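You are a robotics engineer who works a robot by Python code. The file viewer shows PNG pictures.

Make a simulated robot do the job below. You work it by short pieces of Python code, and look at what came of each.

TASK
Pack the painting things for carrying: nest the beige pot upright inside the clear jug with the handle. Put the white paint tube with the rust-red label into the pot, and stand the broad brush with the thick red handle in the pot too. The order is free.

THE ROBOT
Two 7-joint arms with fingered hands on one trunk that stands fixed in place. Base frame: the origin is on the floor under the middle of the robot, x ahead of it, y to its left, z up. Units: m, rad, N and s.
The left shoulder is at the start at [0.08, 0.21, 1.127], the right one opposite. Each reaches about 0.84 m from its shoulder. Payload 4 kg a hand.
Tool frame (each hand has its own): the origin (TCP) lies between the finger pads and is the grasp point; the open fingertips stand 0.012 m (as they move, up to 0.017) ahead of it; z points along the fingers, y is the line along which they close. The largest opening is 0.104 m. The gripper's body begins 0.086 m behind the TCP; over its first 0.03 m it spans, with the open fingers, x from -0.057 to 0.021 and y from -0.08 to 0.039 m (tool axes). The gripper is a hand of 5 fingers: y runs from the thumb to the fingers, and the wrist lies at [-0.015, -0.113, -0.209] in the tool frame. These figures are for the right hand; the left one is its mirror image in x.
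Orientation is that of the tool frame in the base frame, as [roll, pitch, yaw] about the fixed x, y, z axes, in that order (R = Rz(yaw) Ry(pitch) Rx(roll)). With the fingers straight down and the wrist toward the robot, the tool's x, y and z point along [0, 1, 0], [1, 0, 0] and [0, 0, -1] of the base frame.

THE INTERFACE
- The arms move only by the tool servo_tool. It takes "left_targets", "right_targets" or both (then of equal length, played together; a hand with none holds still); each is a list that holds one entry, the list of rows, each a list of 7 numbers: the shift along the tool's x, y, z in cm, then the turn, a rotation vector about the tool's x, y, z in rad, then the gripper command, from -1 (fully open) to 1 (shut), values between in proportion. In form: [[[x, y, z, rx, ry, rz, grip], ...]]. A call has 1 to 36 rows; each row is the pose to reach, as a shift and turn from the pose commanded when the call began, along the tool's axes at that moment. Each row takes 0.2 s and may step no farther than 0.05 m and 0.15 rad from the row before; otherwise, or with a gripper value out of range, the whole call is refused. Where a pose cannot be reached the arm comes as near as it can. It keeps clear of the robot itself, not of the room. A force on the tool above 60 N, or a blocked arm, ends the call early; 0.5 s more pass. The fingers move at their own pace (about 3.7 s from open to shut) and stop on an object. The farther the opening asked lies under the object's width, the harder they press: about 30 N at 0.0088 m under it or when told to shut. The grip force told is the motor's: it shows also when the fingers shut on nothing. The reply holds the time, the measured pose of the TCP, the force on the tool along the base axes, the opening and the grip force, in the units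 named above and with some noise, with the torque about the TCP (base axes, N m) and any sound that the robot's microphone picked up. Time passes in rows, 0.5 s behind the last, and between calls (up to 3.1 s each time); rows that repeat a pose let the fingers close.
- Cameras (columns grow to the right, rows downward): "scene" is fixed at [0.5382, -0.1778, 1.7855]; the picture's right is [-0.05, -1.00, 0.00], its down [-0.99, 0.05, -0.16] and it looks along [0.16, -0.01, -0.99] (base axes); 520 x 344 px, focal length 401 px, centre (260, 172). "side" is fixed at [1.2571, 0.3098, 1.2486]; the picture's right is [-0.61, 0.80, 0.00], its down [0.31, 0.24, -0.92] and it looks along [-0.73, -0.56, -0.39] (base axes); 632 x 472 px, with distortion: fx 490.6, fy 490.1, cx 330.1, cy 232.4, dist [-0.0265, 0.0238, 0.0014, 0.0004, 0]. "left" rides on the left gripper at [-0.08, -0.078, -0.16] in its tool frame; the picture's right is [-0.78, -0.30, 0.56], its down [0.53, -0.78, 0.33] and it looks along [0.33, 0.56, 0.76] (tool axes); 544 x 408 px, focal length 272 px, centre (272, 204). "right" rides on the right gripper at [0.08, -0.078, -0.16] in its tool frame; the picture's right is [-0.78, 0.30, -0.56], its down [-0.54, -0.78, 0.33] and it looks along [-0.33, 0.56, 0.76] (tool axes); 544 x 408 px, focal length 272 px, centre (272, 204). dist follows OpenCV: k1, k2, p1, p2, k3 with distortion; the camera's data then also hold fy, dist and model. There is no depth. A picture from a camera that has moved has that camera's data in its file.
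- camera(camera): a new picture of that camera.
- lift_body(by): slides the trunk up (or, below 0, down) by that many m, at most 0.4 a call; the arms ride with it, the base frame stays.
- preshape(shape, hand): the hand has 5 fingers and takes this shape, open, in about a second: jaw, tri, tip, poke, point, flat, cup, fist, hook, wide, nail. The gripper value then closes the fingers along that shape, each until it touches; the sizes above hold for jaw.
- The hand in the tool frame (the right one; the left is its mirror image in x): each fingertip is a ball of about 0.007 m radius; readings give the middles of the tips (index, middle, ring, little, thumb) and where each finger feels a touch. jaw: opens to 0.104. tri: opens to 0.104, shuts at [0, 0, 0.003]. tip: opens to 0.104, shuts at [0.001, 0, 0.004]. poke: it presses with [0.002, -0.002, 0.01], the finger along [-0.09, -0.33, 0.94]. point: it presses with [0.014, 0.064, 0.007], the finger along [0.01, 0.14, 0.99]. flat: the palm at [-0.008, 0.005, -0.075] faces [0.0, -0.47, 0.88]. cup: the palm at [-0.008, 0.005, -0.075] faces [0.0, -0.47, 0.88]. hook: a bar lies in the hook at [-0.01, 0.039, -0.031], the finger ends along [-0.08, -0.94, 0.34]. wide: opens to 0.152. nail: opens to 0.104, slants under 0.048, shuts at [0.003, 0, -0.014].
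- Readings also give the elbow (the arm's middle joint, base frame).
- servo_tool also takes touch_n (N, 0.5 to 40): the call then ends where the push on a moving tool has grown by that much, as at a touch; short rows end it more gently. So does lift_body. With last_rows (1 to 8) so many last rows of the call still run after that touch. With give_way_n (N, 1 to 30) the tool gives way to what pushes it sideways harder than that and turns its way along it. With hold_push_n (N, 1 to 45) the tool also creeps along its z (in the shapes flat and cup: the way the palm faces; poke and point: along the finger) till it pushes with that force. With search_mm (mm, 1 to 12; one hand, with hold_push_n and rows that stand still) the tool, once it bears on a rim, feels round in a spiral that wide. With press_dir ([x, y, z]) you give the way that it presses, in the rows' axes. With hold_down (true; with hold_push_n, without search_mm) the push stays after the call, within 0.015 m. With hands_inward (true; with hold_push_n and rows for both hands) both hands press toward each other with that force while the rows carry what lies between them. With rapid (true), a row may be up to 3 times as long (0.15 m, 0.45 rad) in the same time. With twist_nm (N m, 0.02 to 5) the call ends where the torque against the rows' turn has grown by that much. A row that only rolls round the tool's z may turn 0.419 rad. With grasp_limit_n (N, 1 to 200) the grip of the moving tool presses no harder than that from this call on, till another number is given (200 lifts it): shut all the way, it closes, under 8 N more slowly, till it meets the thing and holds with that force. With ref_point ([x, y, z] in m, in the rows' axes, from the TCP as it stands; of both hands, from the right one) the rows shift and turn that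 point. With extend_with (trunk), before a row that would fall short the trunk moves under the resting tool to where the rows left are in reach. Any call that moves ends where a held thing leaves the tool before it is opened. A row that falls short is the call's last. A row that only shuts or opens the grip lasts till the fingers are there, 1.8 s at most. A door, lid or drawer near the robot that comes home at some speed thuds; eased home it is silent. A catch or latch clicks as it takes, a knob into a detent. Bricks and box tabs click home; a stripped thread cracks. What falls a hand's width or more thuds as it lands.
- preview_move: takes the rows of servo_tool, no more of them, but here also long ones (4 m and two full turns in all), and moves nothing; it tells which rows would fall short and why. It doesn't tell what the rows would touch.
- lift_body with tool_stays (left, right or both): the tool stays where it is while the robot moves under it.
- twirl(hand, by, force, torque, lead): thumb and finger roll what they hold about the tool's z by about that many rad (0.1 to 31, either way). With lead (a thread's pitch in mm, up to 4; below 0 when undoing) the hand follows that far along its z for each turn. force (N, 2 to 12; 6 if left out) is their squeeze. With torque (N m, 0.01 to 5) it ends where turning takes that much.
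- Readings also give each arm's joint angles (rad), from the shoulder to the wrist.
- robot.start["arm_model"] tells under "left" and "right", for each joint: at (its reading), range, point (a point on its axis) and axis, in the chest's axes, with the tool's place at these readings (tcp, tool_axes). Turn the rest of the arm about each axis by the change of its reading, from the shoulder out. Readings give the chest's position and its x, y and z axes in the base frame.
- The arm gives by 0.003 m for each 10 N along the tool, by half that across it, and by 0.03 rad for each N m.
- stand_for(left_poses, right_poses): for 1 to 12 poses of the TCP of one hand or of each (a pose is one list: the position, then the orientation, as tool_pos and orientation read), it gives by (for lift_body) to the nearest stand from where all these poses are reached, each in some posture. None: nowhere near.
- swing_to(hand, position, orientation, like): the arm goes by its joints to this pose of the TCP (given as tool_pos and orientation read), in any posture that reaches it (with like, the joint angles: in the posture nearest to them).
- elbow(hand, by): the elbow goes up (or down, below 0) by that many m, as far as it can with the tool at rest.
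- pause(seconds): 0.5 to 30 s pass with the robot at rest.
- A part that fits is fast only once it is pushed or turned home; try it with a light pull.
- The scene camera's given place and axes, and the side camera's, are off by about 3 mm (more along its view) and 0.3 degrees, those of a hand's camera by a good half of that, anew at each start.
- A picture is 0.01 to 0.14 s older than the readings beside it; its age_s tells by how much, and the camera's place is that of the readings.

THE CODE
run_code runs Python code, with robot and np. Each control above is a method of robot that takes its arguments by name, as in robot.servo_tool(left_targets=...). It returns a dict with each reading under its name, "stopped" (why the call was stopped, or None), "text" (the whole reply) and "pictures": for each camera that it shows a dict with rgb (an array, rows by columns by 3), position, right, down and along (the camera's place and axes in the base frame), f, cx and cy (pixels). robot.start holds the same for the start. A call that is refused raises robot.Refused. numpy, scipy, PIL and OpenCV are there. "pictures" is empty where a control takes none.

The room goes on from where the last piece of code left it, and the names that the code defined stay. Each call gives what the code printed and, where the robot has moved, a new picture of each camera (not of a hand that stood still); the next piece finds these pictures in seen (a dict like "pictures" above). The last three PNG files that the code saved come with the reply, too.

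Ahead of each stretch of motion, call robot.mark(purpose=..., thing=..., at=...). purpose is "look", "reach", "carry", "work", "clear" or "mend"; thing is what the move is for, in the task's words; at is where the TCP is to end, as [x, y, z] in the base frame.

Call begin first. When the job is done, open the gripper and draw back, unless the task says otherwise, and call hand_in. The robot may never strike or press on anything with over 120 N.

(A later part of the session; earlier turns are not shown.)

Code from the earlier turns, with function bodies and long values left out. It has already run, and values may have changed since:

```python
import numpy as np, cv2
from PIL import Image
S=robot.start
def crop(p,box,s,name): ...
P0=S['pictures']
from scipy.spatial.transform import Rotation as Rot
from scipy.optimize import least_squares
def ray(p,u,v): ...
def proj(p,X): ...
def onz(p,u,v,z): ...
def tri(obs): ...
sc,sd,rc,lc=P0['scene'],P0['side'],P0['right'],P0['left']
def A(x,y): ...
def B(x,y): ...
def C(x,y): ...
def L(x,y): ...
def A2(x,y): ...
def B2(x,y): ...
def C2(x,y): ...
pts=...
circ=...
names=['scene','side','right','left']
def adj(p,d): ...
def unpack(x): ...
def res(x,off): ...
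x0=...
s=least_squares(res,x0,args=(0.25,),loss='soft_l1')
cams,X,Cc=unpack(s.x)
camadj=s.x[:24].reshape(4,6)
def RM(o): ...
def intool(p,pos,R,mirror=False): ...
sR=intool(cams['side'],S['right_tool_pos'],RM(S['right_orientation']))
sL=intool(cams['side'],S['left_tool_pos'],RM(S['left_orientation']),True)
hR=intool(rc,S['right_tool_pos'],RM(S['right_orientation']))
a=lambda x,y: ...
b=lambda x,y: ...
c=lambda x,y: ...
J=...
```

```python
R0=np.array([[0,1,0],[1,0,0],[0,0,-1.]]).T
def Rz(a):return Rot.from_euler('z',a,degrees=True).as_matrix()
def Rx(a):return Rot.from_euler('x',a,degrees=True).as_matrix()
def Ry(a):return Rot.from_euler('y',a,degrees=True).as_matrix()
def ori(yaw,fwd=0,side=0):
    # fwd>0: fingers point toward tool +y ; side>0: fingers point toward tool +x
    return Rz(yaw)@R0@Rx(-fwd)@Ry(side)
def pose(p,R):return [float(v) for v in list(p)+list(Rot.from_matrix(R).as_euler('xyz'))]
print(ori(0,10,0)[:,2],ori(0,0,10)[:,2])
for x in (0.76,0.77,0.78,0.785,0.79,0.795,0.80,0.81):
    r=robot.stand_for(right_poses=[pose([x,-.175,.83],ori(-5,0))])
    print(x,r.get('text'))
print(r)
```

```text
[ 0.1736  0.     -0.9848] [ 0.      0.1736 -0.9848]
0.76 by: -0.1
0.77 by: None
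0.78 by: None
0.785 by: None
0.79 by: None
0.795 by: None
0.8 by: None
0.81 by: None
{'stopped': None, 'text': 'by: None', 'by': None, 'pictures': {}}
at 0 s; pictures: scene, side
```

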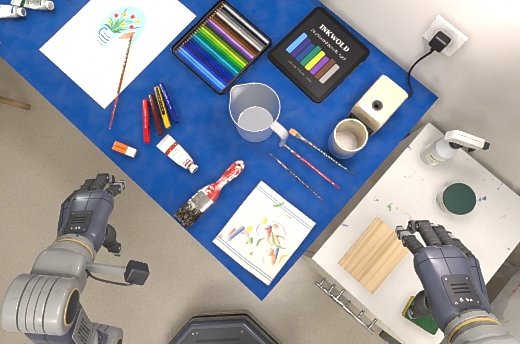

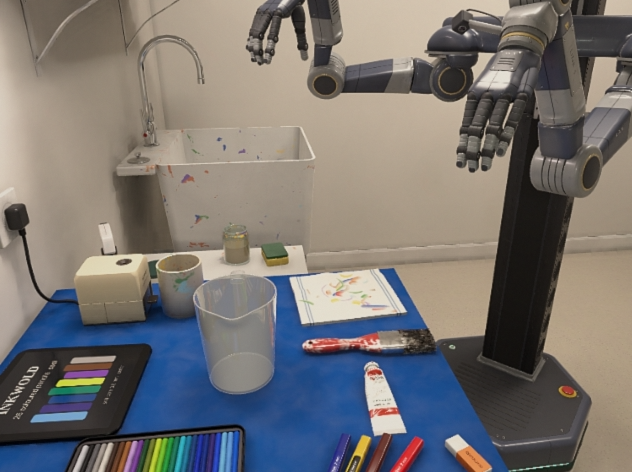

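```python
cur={'p':np.array(S['right_tool_pos']),'R':RM(S['right_orientation']),'g':-1.}
def row(p,R,g,base=None):
    b=base or cur
    return [float(v) for v in list(b['R'].T@(np.array(p)-b['p'])*100)+list(Rot.from_matrix(b['R'].T@R).as_rotvec())+[g]]
Wt=np.array([-.015,-.113,-.209]);SH=np.array([.08,-.21,1.127])
for x in (0.76,0.77,0.78,0.785,0.79,0.795,0.80,0.81):
    R=ori(-5);p=np.array([x,-.175,.918])
    r=robot.preview_move(right_targets=[[row(p,R,-1)]])
    print(x,np.linalg.norm(p+R@Wt-SH).round(4),r['text'])
```

```text
0.76 0.5669 every row is in reach
right fingertips at the last pose, as now bent (base frame): [[0.817, -0.172, 0.916], [0.817, -0.189, 0.915], [0.815, -0.206, 0.919], [0.812, -0.22, 0.938], [0.7, -0.167, 0.916]]
0.77 0.5769 every row is in reach
right fingertips at the last pose, as now bent (base frame): [[0.827, -0.172, 0.916], [0.827, -0.189, 0.915], [0.825, -0.206, 0.919], [0.822, -0.22, 0.938], [0.71, -0.167, 0.916]]
0.78 0.5869 every row is in reach
right fingertips at the last pose, as now bent (base frame): [[0.837, -0.172, 0.916], [0.837, -0.189, 0.915], [0.835, -0.206, 0.919], [0.832, -0.22, 0.938], [0.72, -0.167, 0.917]]
0.785 0.5919 every row is in reach
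right fingertips at the last pose, as now bent (base frame): [[0.842, -0.172, 0.916], [0.842, -0.189, 0.915], [0.84, -0.206, 0.919], [0.837, -0.22, 0.938], [0.725, -0.167, 0.917]]
0.79 0.5969 every row is in reach
right fingertips at the last pose, as now bent (base frame): [[0.847, -0.172, 0.916], [0.847, -0.189, 0.915], [0.845, -0.206, 0.919], [0.842, -0.22, 0.938], [0.73, -0.167, 0.917]]
0.795 0.6019 every row is in reach
right fingertips at the last pose, as now bent (base frame): [[0.852, -0.172, 0.916], [0.852, -0.189, 0.915], [0.85, -0.206, 0.919], [0.847, -0.22, 0.938], [0.735, -0.167, 0.917]]
0.8 0.6069 right hand would fall short: row 1 (row 1: joint 4 at its end (1 is at the shoulder); short by 0.007 m and 0.0 rad; no clear posture reaches the last pose from here; it does with the tool turned by [-0.017, -0.262, 0.0] rad about the base axes; with extend_with the robot looks for a place from which the rows are in reach)
right fingertips at the last pose, as now bent (base frame): [[0.857, -0.172, 0.916], [0.857, -0.189, 0.915], [0.855, -0.206, 0.919], [0.852, -0.22, 0.938], [0.74, -0.167, 0.917]]
0.81 0.6168 right hand would fall short: row 1 (row 1: joint 4 at its end (1 is at the shoulder); short by 0.02 m and 0.0 rad; no clear posture reaches the last pose from here; it does with the tool turned by [0.332, -0.401, 0.0] rad about the base axes; with extend_with the robot looks for a place from which the rows are in reach)
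right fingertips at the last pose, as now bent (base frame): [[0.867, -0.172, 0.916], [0.867, -0.189, 0.915], [0.865, -0.206, 0.919], [0.862, -0.22, 0.938], [0.75, -0.167, 0.917]]
at 0 s; pictures: scene, side
```

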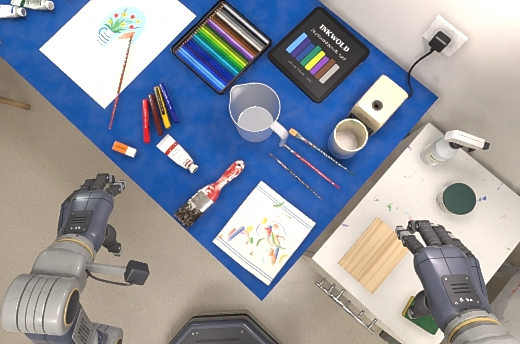

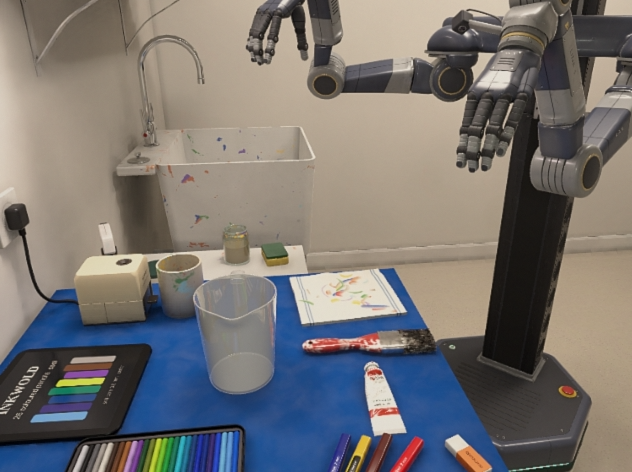

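```python
robot.mark(purpose="reach",thing="clear jug with the handle",at=[0.785,-0.175,0.878])
r=robot.preshape(shape="tri",hand="right")
print(r['text'])
p1=robot.camera(camera='side')['pictures']['side'];p2=robot.camera(camera='right')['pictures']['right'];p3=robot.camera(camera='scene')['pictures']['scene']
crop(p1,(230,0,350,90),9,'a.png');crop(p2,(200,130,480,380),4,'b.png');crop(p3,(380,200,500,300),8,'c.png')
```

```text
time_s: 0.9
left_tool_pos: [0.5873, 0.073, 1.0796]
left_orientation: [-3.14, -0.001, 1.571]
left_wrist_force: [0.1, -0.5, -0.3]
left_ft_torque: [-0.02, -0.01, 0.02]
left_width: 0.1036
left_gripper_force: 0.1
left_shape: jaw
left_fingertips: [[-0.0057, 0.058, 0.0027], [0.0112, 0.0588, 0.0046], [0.0277, 0.0604, 0.0], [0.0429, 0.0573, -0.019], [-0.0002, -0.0588, 0.0023]]
left_joint angles: [-0.251, 1.272, -0.072, 1.361, -0.119, -2.009, 0.209]
left_elbow: [0.3521, 0.1409, 1.0221]
right_tool_pos: [0.4805, -0.3895, 1.1867]
right_orientation: [-3.14, -0.001, 1.57]
right_wrist_force: [0.1, 1.1, -0.2]
right_ft_torque: [0.03, 0.01, 0.04]
right_width: 0.102
right_gripper_force: 0.0
right_shape: tri
right_fingertips: [[0.0093, 0.0582, 0.003], [-0.0088, 0.0592, 0.0035], [-0.0258, -0.007, -0.0501], [-0.036, -0.009, -0.0555], [0.0003, -0.0586, 0.0014]]
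right_joint angles: [0.988, 1.646, -0.49, 1.386, 1.168, -2.014, 0.175]
right_elbow: [0.2378, -0.4668, 1.1309]
trunk travel left (down, up): [-0.502, 0.338]
chest position: [0.003, -0.0012, 1.1263]
chest axes: [[1.0, 0.0, -0.0029], [0.0, 1.0, 0.0013], [0.0029, -0.0013, 1.0]]
at 1 s; pictures: scene, side, a.png, b.png, c.png
```

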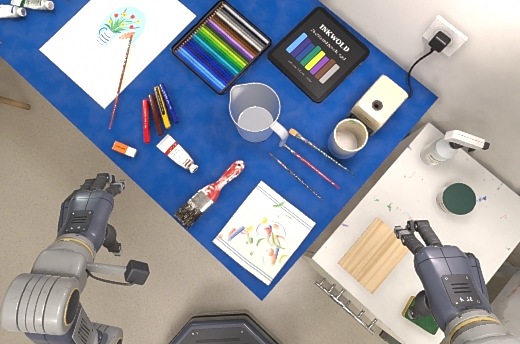

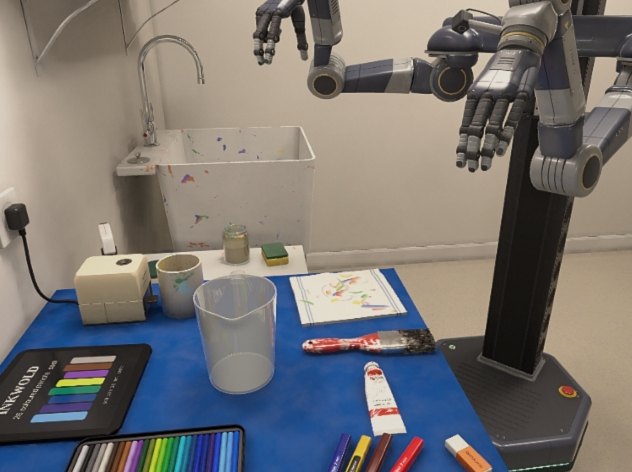

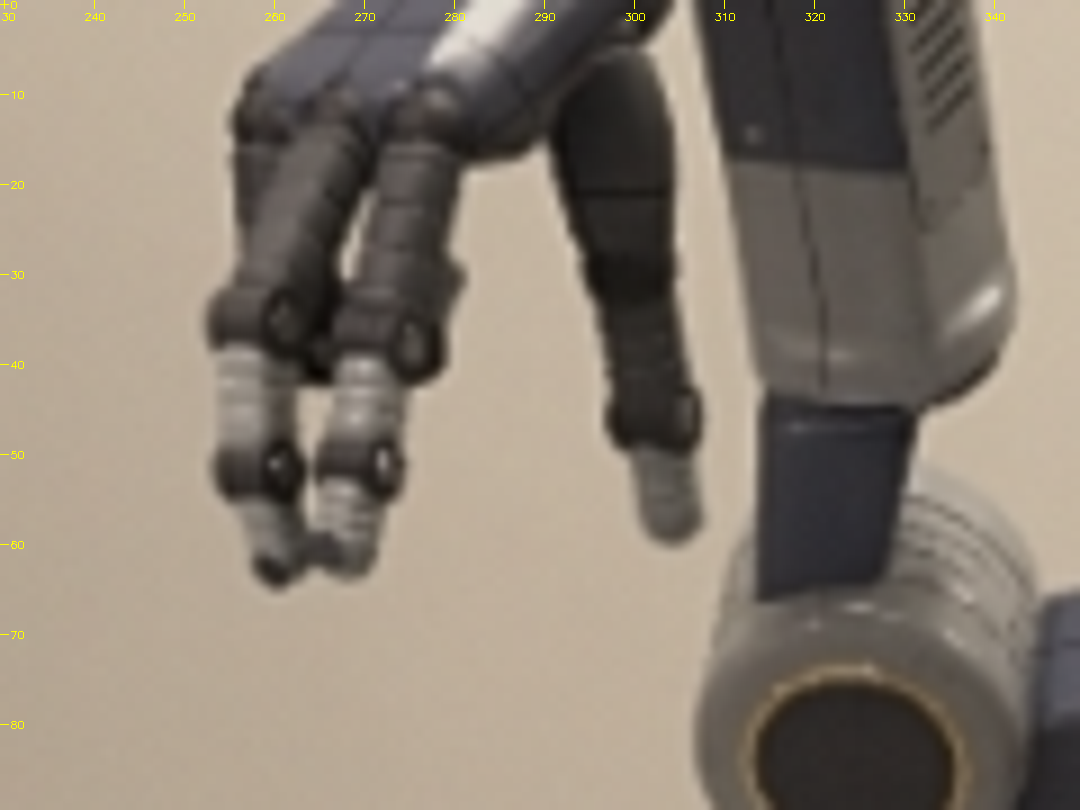

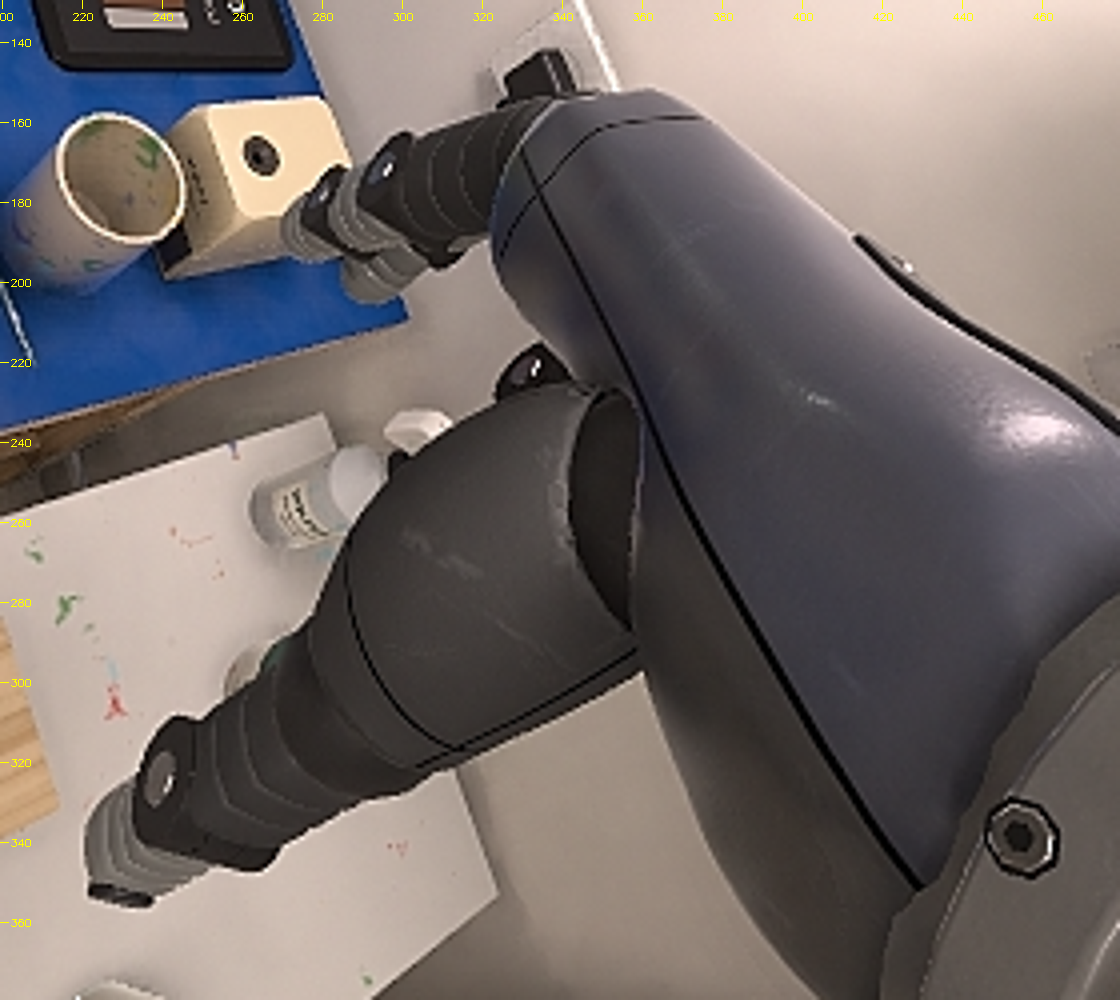

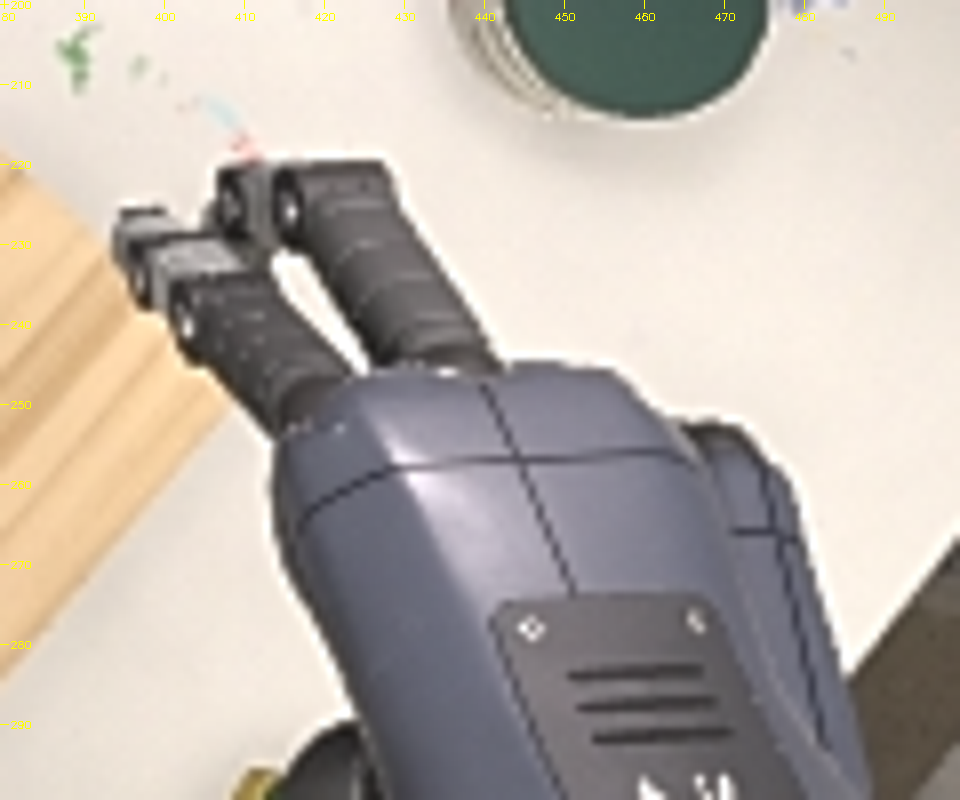

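```python
from scipy.interpolate import PchipInterpolator, CubicSpline
def G(w):return float(np.clip(1-2*w/.104,-1,1))
def mkpath(wps,n,ts=None,ease=True):
    # wps: list of (p,R,g); flowing path from cur through them
    P=np.array([cur['p']]+[w[0] for w in wps],float)
    Rs=[cur['R']]+[w[1] for w in wps]
    Rm=Rs[len(Rs)//2]
    V=np.array([Rot.from_matrix(Rm.T@R).as_rotvec() for R in Rs])
    g=np.array([cur['g']]+[w[2] for w in wps],float)
    if ts is None:
        d=np.maximum(np.linalg.norm(np.diff(P,axis=0),axis=1),np.linalg.norm(np.diff(V,axis=0),axis=1)*.3)+1e-4
        d=d**.7
        ts=np.cumsum(d)/d.sum()
    f=PchipInterpolator(np.r_[0,ts],np.c_[P,V,g])
    u=np.arange(1,n+1)/n
    if ease:u=.3*u+.7*(3*u**2-2*u**3)
    return [(q[:3],Rm@Rot.from_rotvec(q[3:6]).as_matrix(),float(np.clip(q[6],-1,1))) for q in f(u)]
def steps(path):
    pp=[(cur['p'],cur['R'])]+[(a,b) for a,b,_ in path]
    return max(np.linalg.norm(a[0]-b[0]) for a,b in zip(pp,pp[1:])),max(Rot.from_matrix(a[1].T@b[1]).magnitude() for a,b in zip(pp,pp[1:]))
def show(r):
    print('\n'.join(l for l in r['text'].split('\n') if not l.startswith('left_') and not l.startswith('chest axes') and not l.startswith('trunk')))
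    print('stopped:',r['stopped'],'| err',np.array(r['right_tool_pos'])-cur['p'],Rot.from_matrix(RM(r['right_orientation'])@cur['R'].T).as_rotvec())
def prev(path):
    print('steps',steps(path));print(robot.preview_move(right_targets=[[row(*q) for q in path]])['text'])
def run(path,**kw):
    global last
    r=robot.servo_tool(right_targets=[[row(*q) for q in path]],**kw)
    cur.update(p=np.array(path[-1][0]),R=path[-1][1],g=path[-1][2])
    show(r);last=r
    if r['stopped']:cur.update(p=np.array(r['right_tool_pos']),R=RM(r['right_orientation']))
    return r
def lift(by,**kw):
    global last
    r=robot.lift_body(by=by,**kw);cur['p']=cur['p']+[0,0,by];show(r);last=r
    if r['stopped']:cur['p'][2]=r['right_tool_pos'][2]
    return r
print('handle end',tri([A(566,338),C(640,460),L(865,368)]))
Rj=ori(0,3.6)
path=mkpath([([.755,-.195,.985],Rj,G(.036)),([.785,-.177,.924],Rj,G(.036))],17)
print(steps(path))
t=robot.preview_move(right_targets=[[row(*q) for q in path]])['text'];print(t)
if t.startswith('every row'):
    robot.mark(purpose="reach",thing="clear jug with the handle",at=[0.785,-0.177,0.874])
    run(path)
```

```text
handle end (array([ 0.7751, -0.2424,  0.7749]), [array([-0.4,  0. ]), array([-0.5,  1.2]), array([-0.6, -1.8])])
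(np.float64(0.04086288927394663), 0.00791881500212033)
every row is in reach
right fingertips at the last pose, as now bent (base frame): [[0.842, -0.166, 0.925], [0.843, -0.184, 0.924], [0.773, -0.2, 0.974], [0.771, -0.211, 0.98], [0.725, -0.175, 0.919]]
time_s: 5.5
right_tool_pos: [0.7841, -0.1742, 0.9256]
right_orientation: [3.075, 0.002, 1.576]
right_wrist_force: [0.1, -0.9, 0.6]
right_ft_torque: [-0.01, 0.01, 0.01]
right_width: 0.035
right_gripper_force: 0.1
right_shape: tri
right_fingertips: [[0.0087, 0.0241, 0.004], [-0.0087, 0.0249, 0.0047], [-0.0251, -0.0068, -0.0548], [-0.0359, -0.0077, -0.0618], [0.0002, -0.0258, 0.0029]]
right_joint angles: [0.176, 1.466, -1.1, 0.48, 0.909, -0.995, 0.291]
right_elbow: [0.3672, -0.2797, 1.089]
right joints allow a turn about the tool's z of: [0.698, -0.524]
chest position: [0.0039, -0.0011, 1.1259]
stopped: None | err [-0.0009  0.0028  0.0016] [-0.002  -0.0038  0.0052]
at 5 s; pictures: scene, right, side
```

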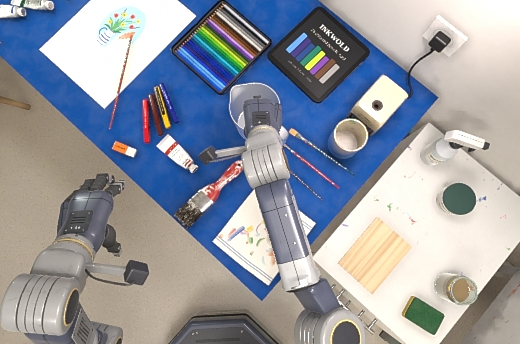

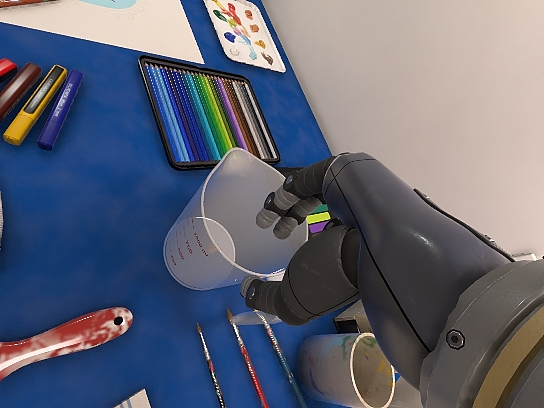

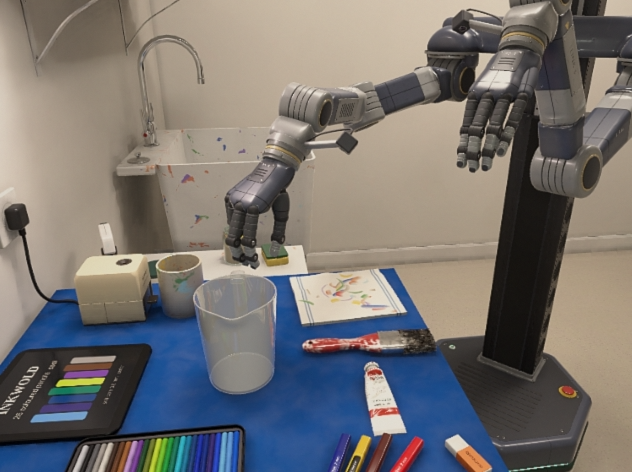

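```python
def circle(c,n=72):
    t=np.linspace(0,2*np.pi,n,endpoint=False);return np.c_[c[0]+c[3]*np.cos(t),c[1]+c[3]*np.sin(t),np.full(n,c[2])]
def over(p,box,s,name,sets):
    crop(p,box,s,name);a=np.array(Image.open(name))
    for P,col in zip(sets,[(255,0,0),(0,255,0),(255,255,0),(255,0,255),(0,255,255)]*3):
        for u,v in proj(p,P):cv2.circle(a,(int((u+.25-box[0])*s),int((v+.25-box[1])*s)),1,col,-1)
    Image.fromarray(a).save(name)
def tips(r):return np.array(r['right_tool_pos'])+np.array(r['right_fingertips'])@RM(r['right_orientation']).T
def fx(n,p=None):return adj(p or seen[n],camadj[names.index(n)])
H1=seen['right']
over(H1,(100,130,420,408),4,'a.png',[circle(c) for c in Cc]+[tips(last)])
over(fx('side'),(150,160,320,400),5,'b.png',[circle(c) for c in Cc]+[tips(last)])
```

```text
at 5 s; pictures: a.png, b.png
```

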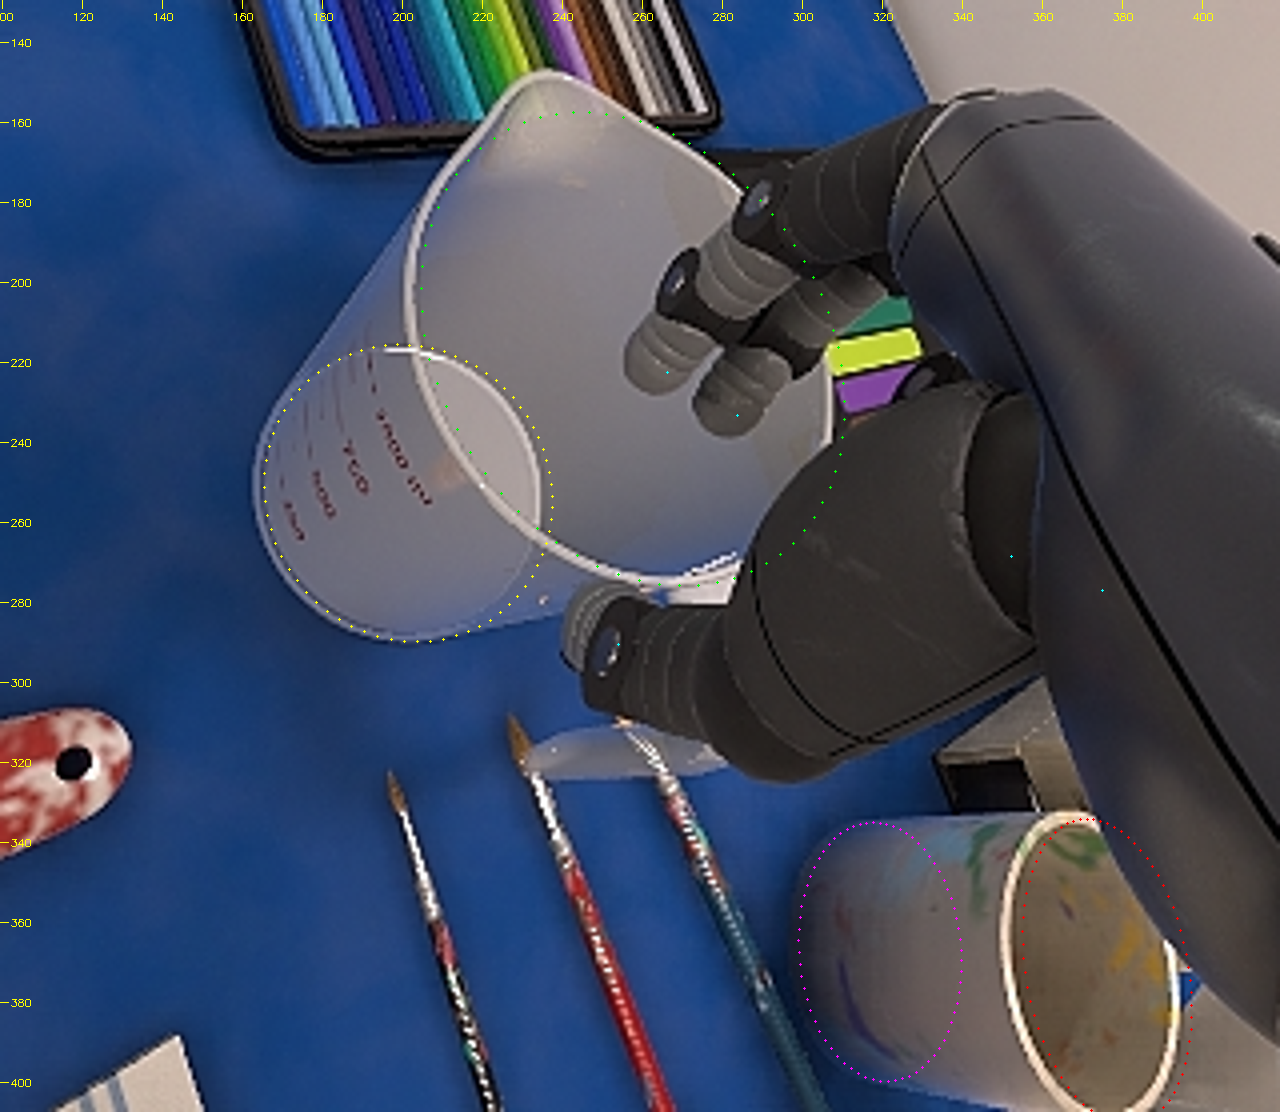

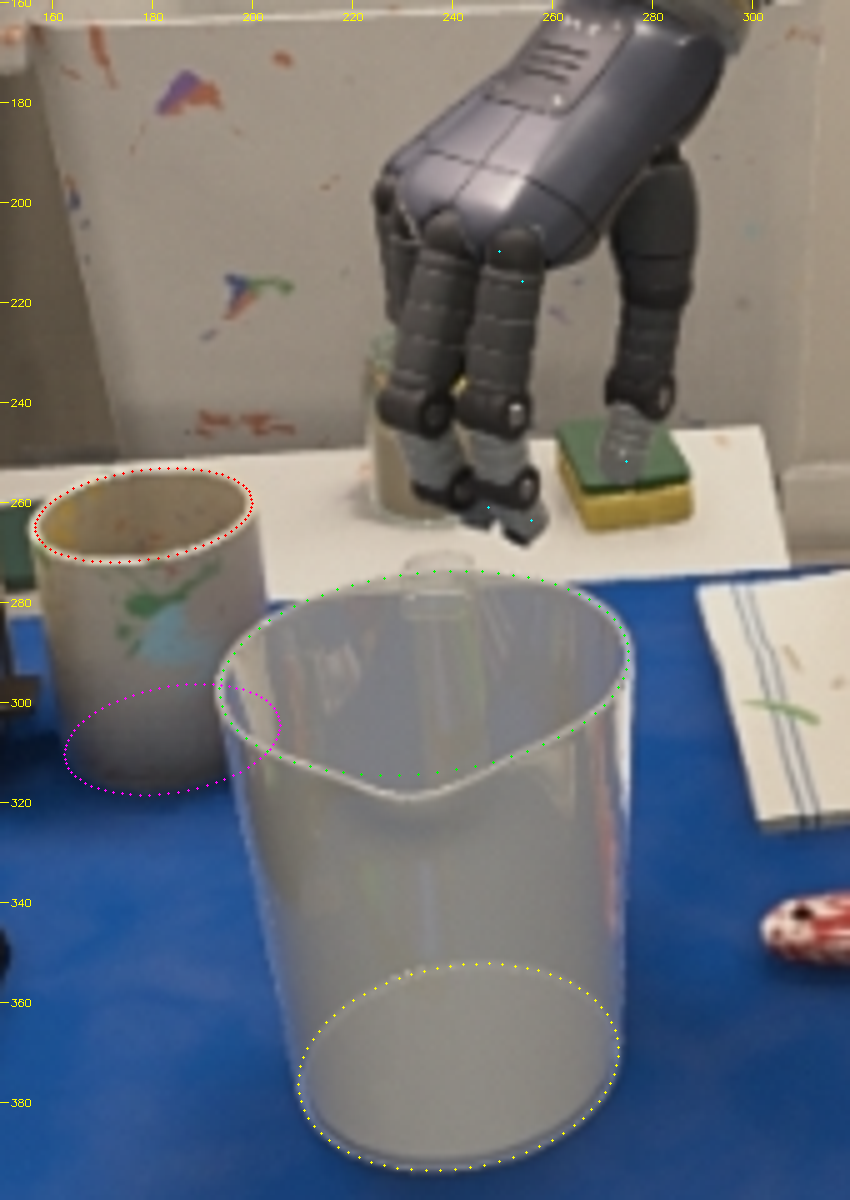

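```python
r=lift(-.05)
p=cur['p'].copy()
r=run([(p,Rj,G(.02)),(p,Rj,1.),(p,Rj,1.)],grasp_limit_n=18)
over(fx('side',robot.camera(camera='side')['pictures']['side']),(150,190,320,400),5,'b.png',[circle(c) for c in Cc]+[tips(last)])
```

```text
time_s: 6.7
right_tool_pos: [0.7835, -0.1755, 0.875]
right_orientation: [3.075, 0.002, 1.576]
right_wrist_force: [-0.1, -0.1, 0.0]
right_ft_torque: [0.0, 0.01, 0.02]
right_width: 0.035
right_gripper_force: 0.1
right_shape: tri
right_fingertips: [[0.0087, 0.0241, 0.004], [-0.0087, 0.0249, 0.0047], [-0.0251, -0.0068, -0.0548], [-0.0359, -0.0077, -0.0618], [0.0002, -0.0258, 0.0029]]
right_joint angles: [0.18, 1.468, -1.121, 0.482, 0.927, -0.99, 0.297]
right_elbow: [0.3682, -0.2795, 1.0371]
chest position: [0.0033, 0.0004, 1.0783]
stopped: None | err [-0.0015  0.0015  0.001 ] [-0.002  -0.0038  0.0052]
time_s: 9.2
right_tool_pos: [0.7835, -0.1736, 0.8751]
right_orientation: [3.075, 0.002, 1.576]
right_wrist_force: [-0.1, 0.3, -0.1]
right_mean force: [0.05, -0.14, 0.27]
right_ft_torque: [0.0, -0.01, 0.03]
right_width: 0.0001
right_gripper_force: 18.1
right_shape: tri
right_fingertips: [[0.0084, 0.0041, 0.0033], [-0.0076, 0.0053, 0.0029], [-0.024, -0.0067, -0.0622], [-0.0367, -0.0071, -0.0675], [-0.0002, -0.0088, 0.0028]]
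right_touch: [[0.009, -0.0001, 0.0048], [-0.009, 0.0013, 0.003], -, -, [-0.0004, -0.0039, 0.0015]]
right_joint angles: [0.182, 1.466, -1.122, 0.483, 0.925, -0.988, 0.298]
right_elbow: [0.3684, -0.2786, 1.0352]
right joints allow a turn about the tool's z of: [0.698, -0.524]
chest position: [0.0035, 0.0004, 1.0783]
stopped: None | err [-0.0015  0.0034  0.0011] [-0.002  -0.0038  0.0052]
at 9 s; pictures: scene, right, left, side, b.png
```

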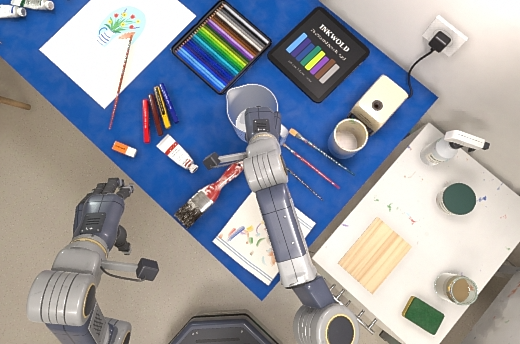

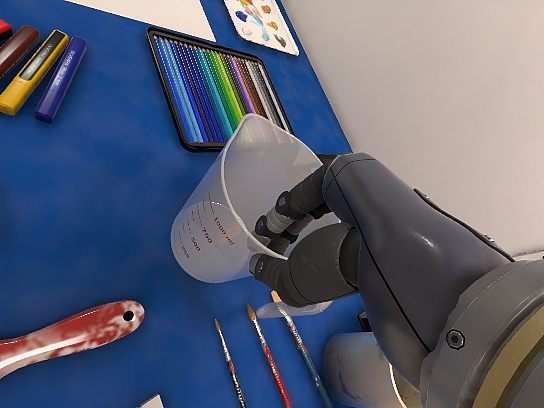

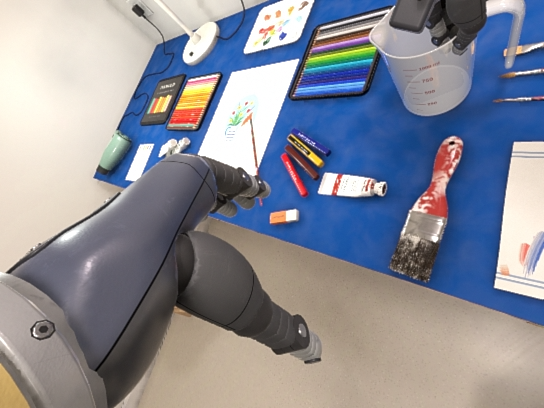

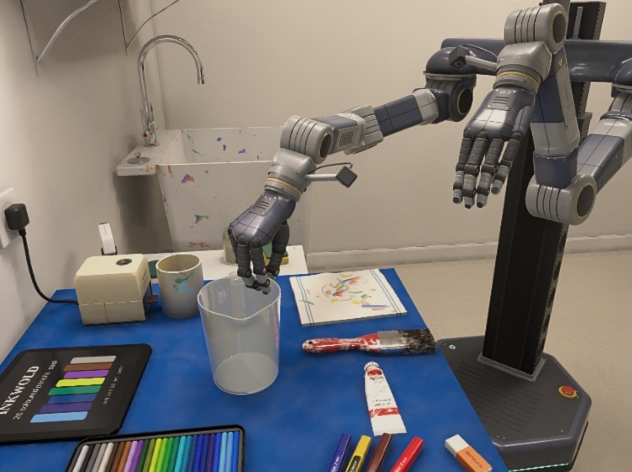

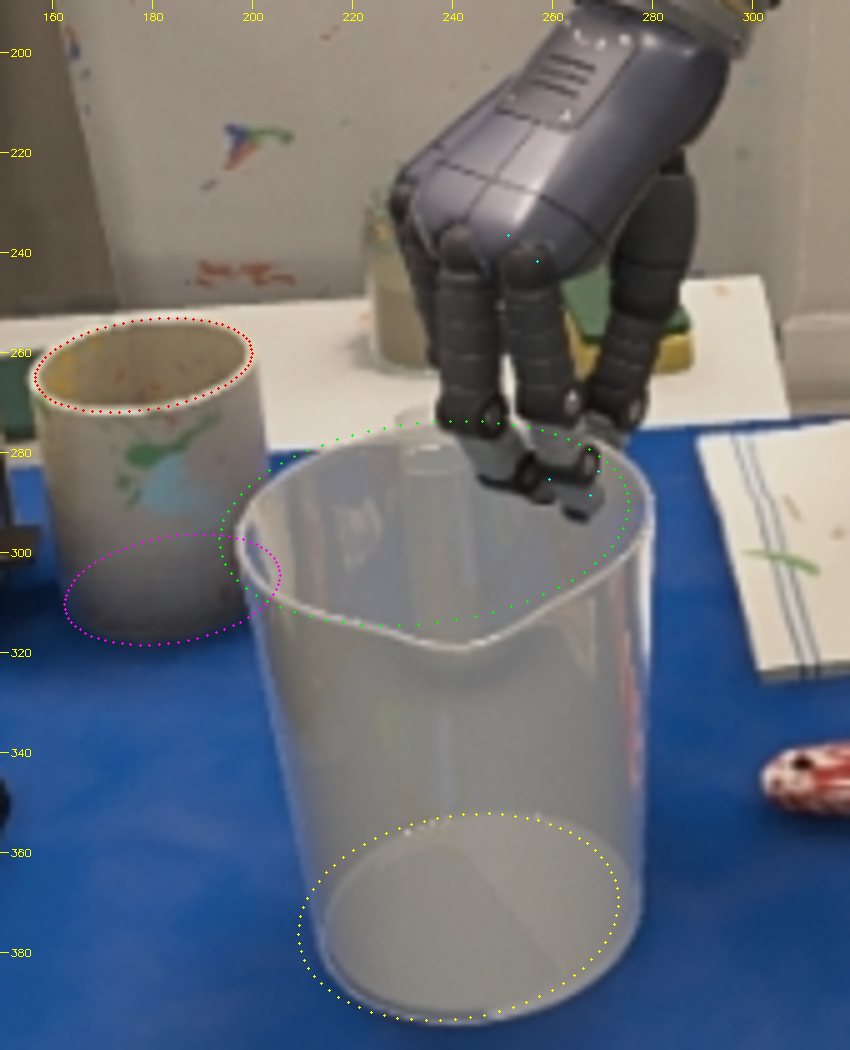

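```python
H2=seen['right'];L2=seen['left'];SD2=seen['side'];SC2=seen['scene'];r2=last
over(H2,(150,100,400,330),5,'a.png',[tips(last)])
over(L2,(360,0,544,125),6,'b.png',[tips(last)])
over(fx('scene'),(205,70,305,160),9,'c.png',[circle(Cc[1]),tips(last)])
```

```text
at 9 s; pictures: a.png, b.png, c.png
```

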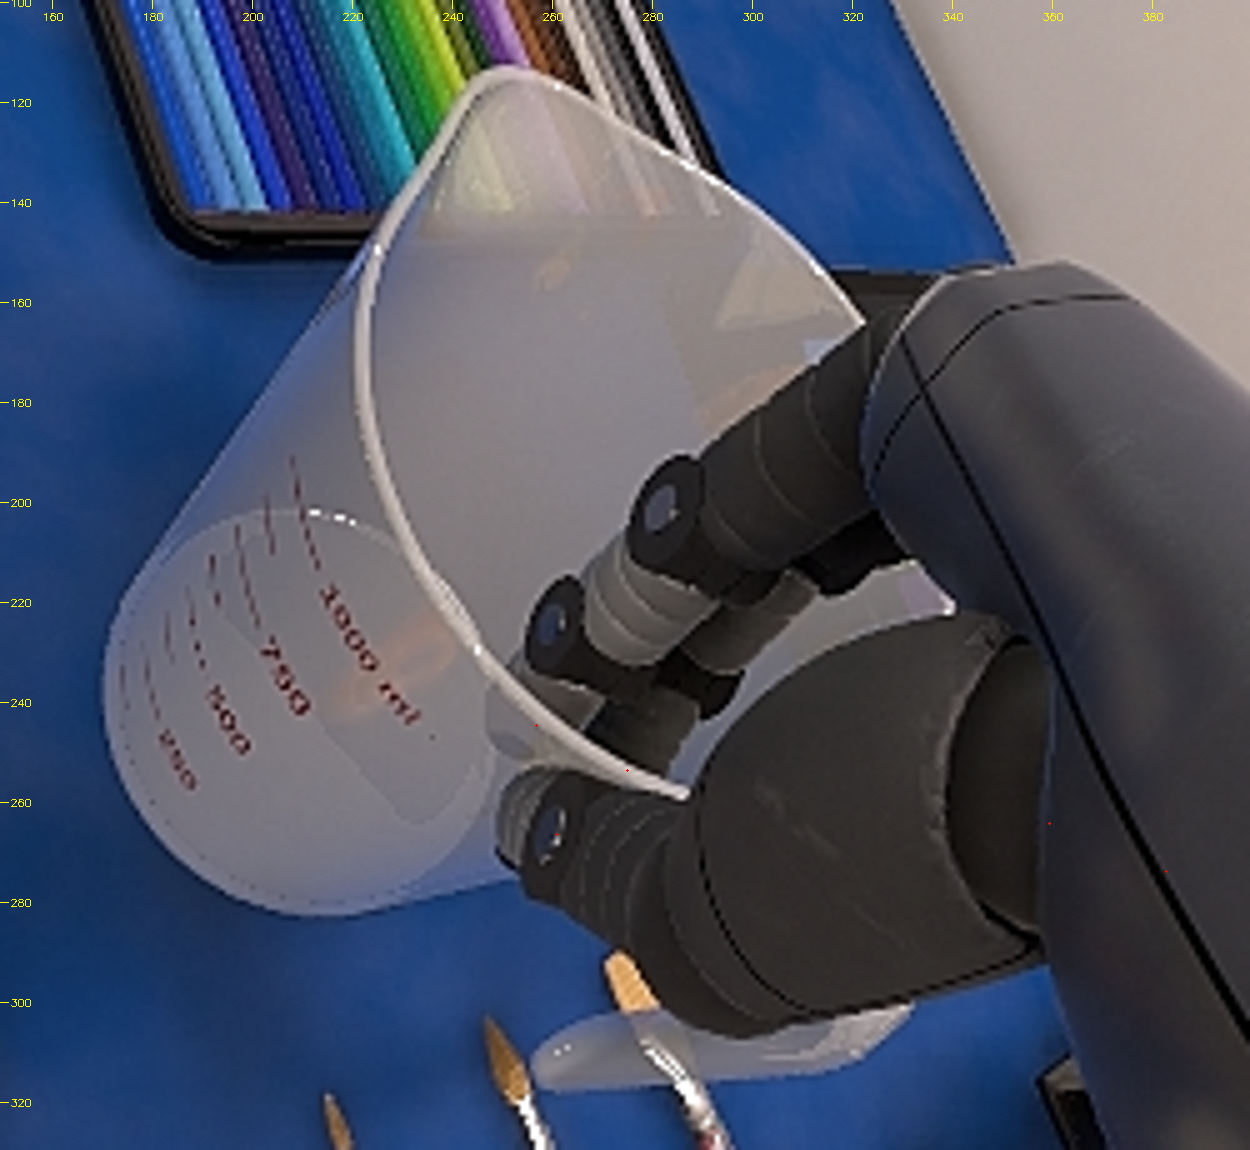

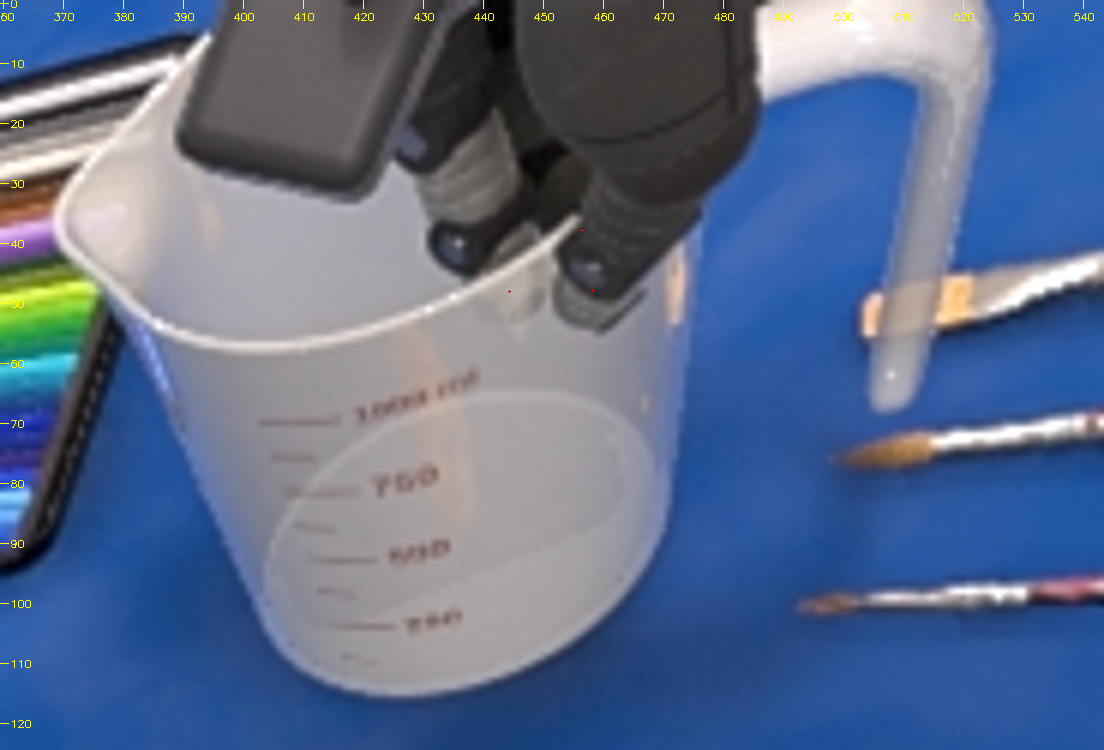

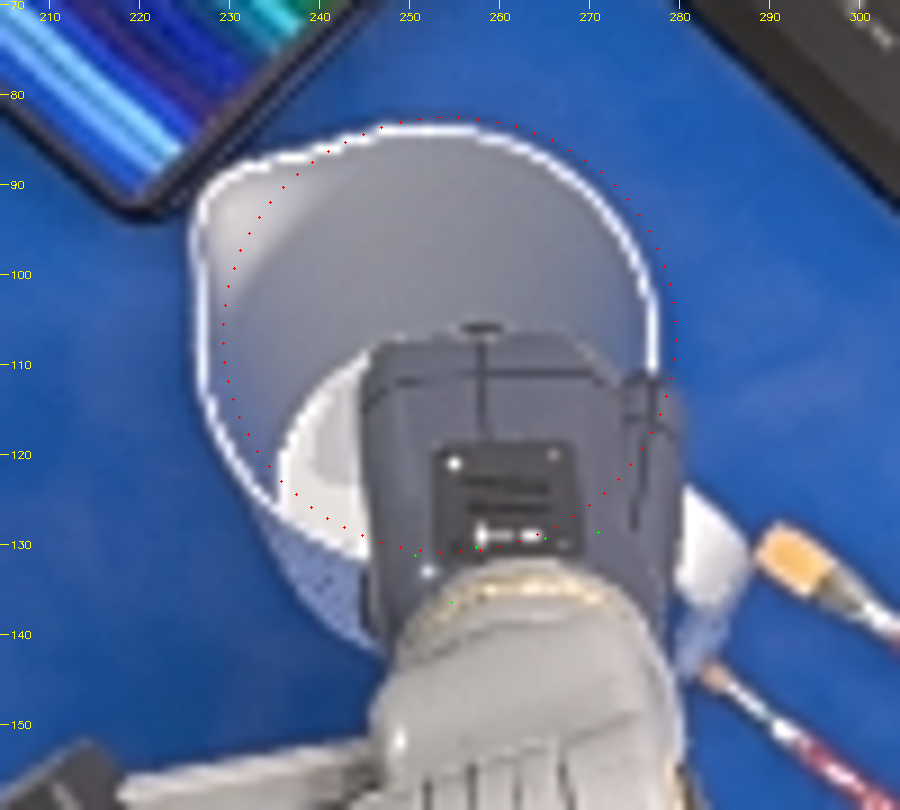

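```python
pos,R=r2['right_tool_pos'],RM(r2['right_orientation'])
h=lambda x,y:(intool(H2,pos,R),150+x/5+2.5,100+y/5+.3)
l=lambda x,y:(intool(L2,pos,R),360+x/6-.25,y/6-.25)
s_=lambda x,y:(intool(fx('side',SD2),pos,R),150+x/5-.25,190+y/5-.25)
print('t ip hub',tri([h(550,830),l(586,266),s_(637,410)]))
print('t mcp',tri([h(760,925),l(668,120),s_(645,300)]))
print('i dip hub',tri([h(552,625),l(452,247),s_(590,463)]))
print('i pip hub',tri([h(661,507),l(412,143),s_(572,403)]))
sT=intool(fx('side',SD2),pos,R)
for q in[(617,410),(632,350),(645,300),(653,250),(660,205)]:
    o,d=ray(*s_(*q));print(o+d*(0-o[0])/d[0])
```

```text
t ip hub (array([ 0.0082, -0.0174, -0.0178]), [array([1.1, 1.5]), array([-1. ,  0.2]), array([0.1, 0.2])])
t mcp (array([ 0.0004, -0.0283, -0.0505]), [array([-0.9, -0.8]), array([0.1, 0.7]), array([-0.4, -0.5])])
i dip hub (array([ 0.0156,  0.0109, -0.012 ]), [array([0.7, 0.6]), array([-0.2, -0.3]), array([0.3, 0.3])])
i pip hub (array([ 0.017 ,  0.0198, -0.0351]), [array([1.2, 1.4]), array([-0.7, -0.4]), array([0.4, 0.5])])
[ 0.     -0.017  -0.0157]
[ 0.     -0.0238 -0.034 ]
[ 0.     -0.0296 -0.0491]
[ 0.     -0.0332 -0.0649]
[ 0.     -0.0363 -0.079 ]
at 9 s; pictures: none, as the robot has not moved
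```

```python
p=cur['p'].copy();q=p+[-.0387,.003,0]
robot.mark(purpose="carry",thing="clear jug with the handle",at=[float(v) for v in q])
path=mkpath([(p+[-.003,0,.006],Rj,1.),(q+[.003,0,.006],Rj,1.),(q,Rj,1.)],9,ts=[.28,.72,1])
r=run(path)
jc=np.array([.8015,-.168])
over(fx('scene',robot.camera(camera='scene')['pictures']['scene']),(205,85,305,175),9,'c.png',[circle([*jc,.8863,.0587]),tips(last)])
over(fx('side',robot.camera(camera='side')['pictures']['side']),(170,190,340,400),5,'b.png',[circle([*jc,.8863,.0587]),circle([*jc,.7435,.0497]),tips(last)])
```

```text
time_s: 11.3
right_tool_pos: [0.7443, -0.1726, 0.8752]
right_orientation: [3.075, 0.002, 1.576]
right_wrist_force: [-0.9, -0.3, 0.6]
right_ft_torque: [0.02, -0.02, 0.03]
right_width: 0.0001
right_gripper_force: 18.2
right_shape: tri
right_fingertips: [[0.0084, 0.0057, 0.0041], [-0.0076, 0.0053, 0.0029], [-0.0253, -0.0041, -0.0662], [-0.0374, -0.005, -0.0701], [-0.0005, -0.0085, 0.0024]]
right_touch: [[0.0078, 0.0015, 0.0037], [-0.0093, 0.001, 0.0026], -, -, [0.0001, -0.0029, 0.0014]]
right_joint angles: [0.328, 1.398, -1.147, 0.819, 0.848, -1.096, 0.457]
right_elbow: [0.3534, -0.3213, 1.0175]
right joints allow a turn about the tool's z of: [1.047, -0.873]
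chest position: [0.0032, 0.0002, 1.0783]
stopped: None | err [-0.002   0.0014  0.0012] [-0.002  -0.0038  0.0052]
at 11 s; pictures: scene, right, side, c.png, b.png
```

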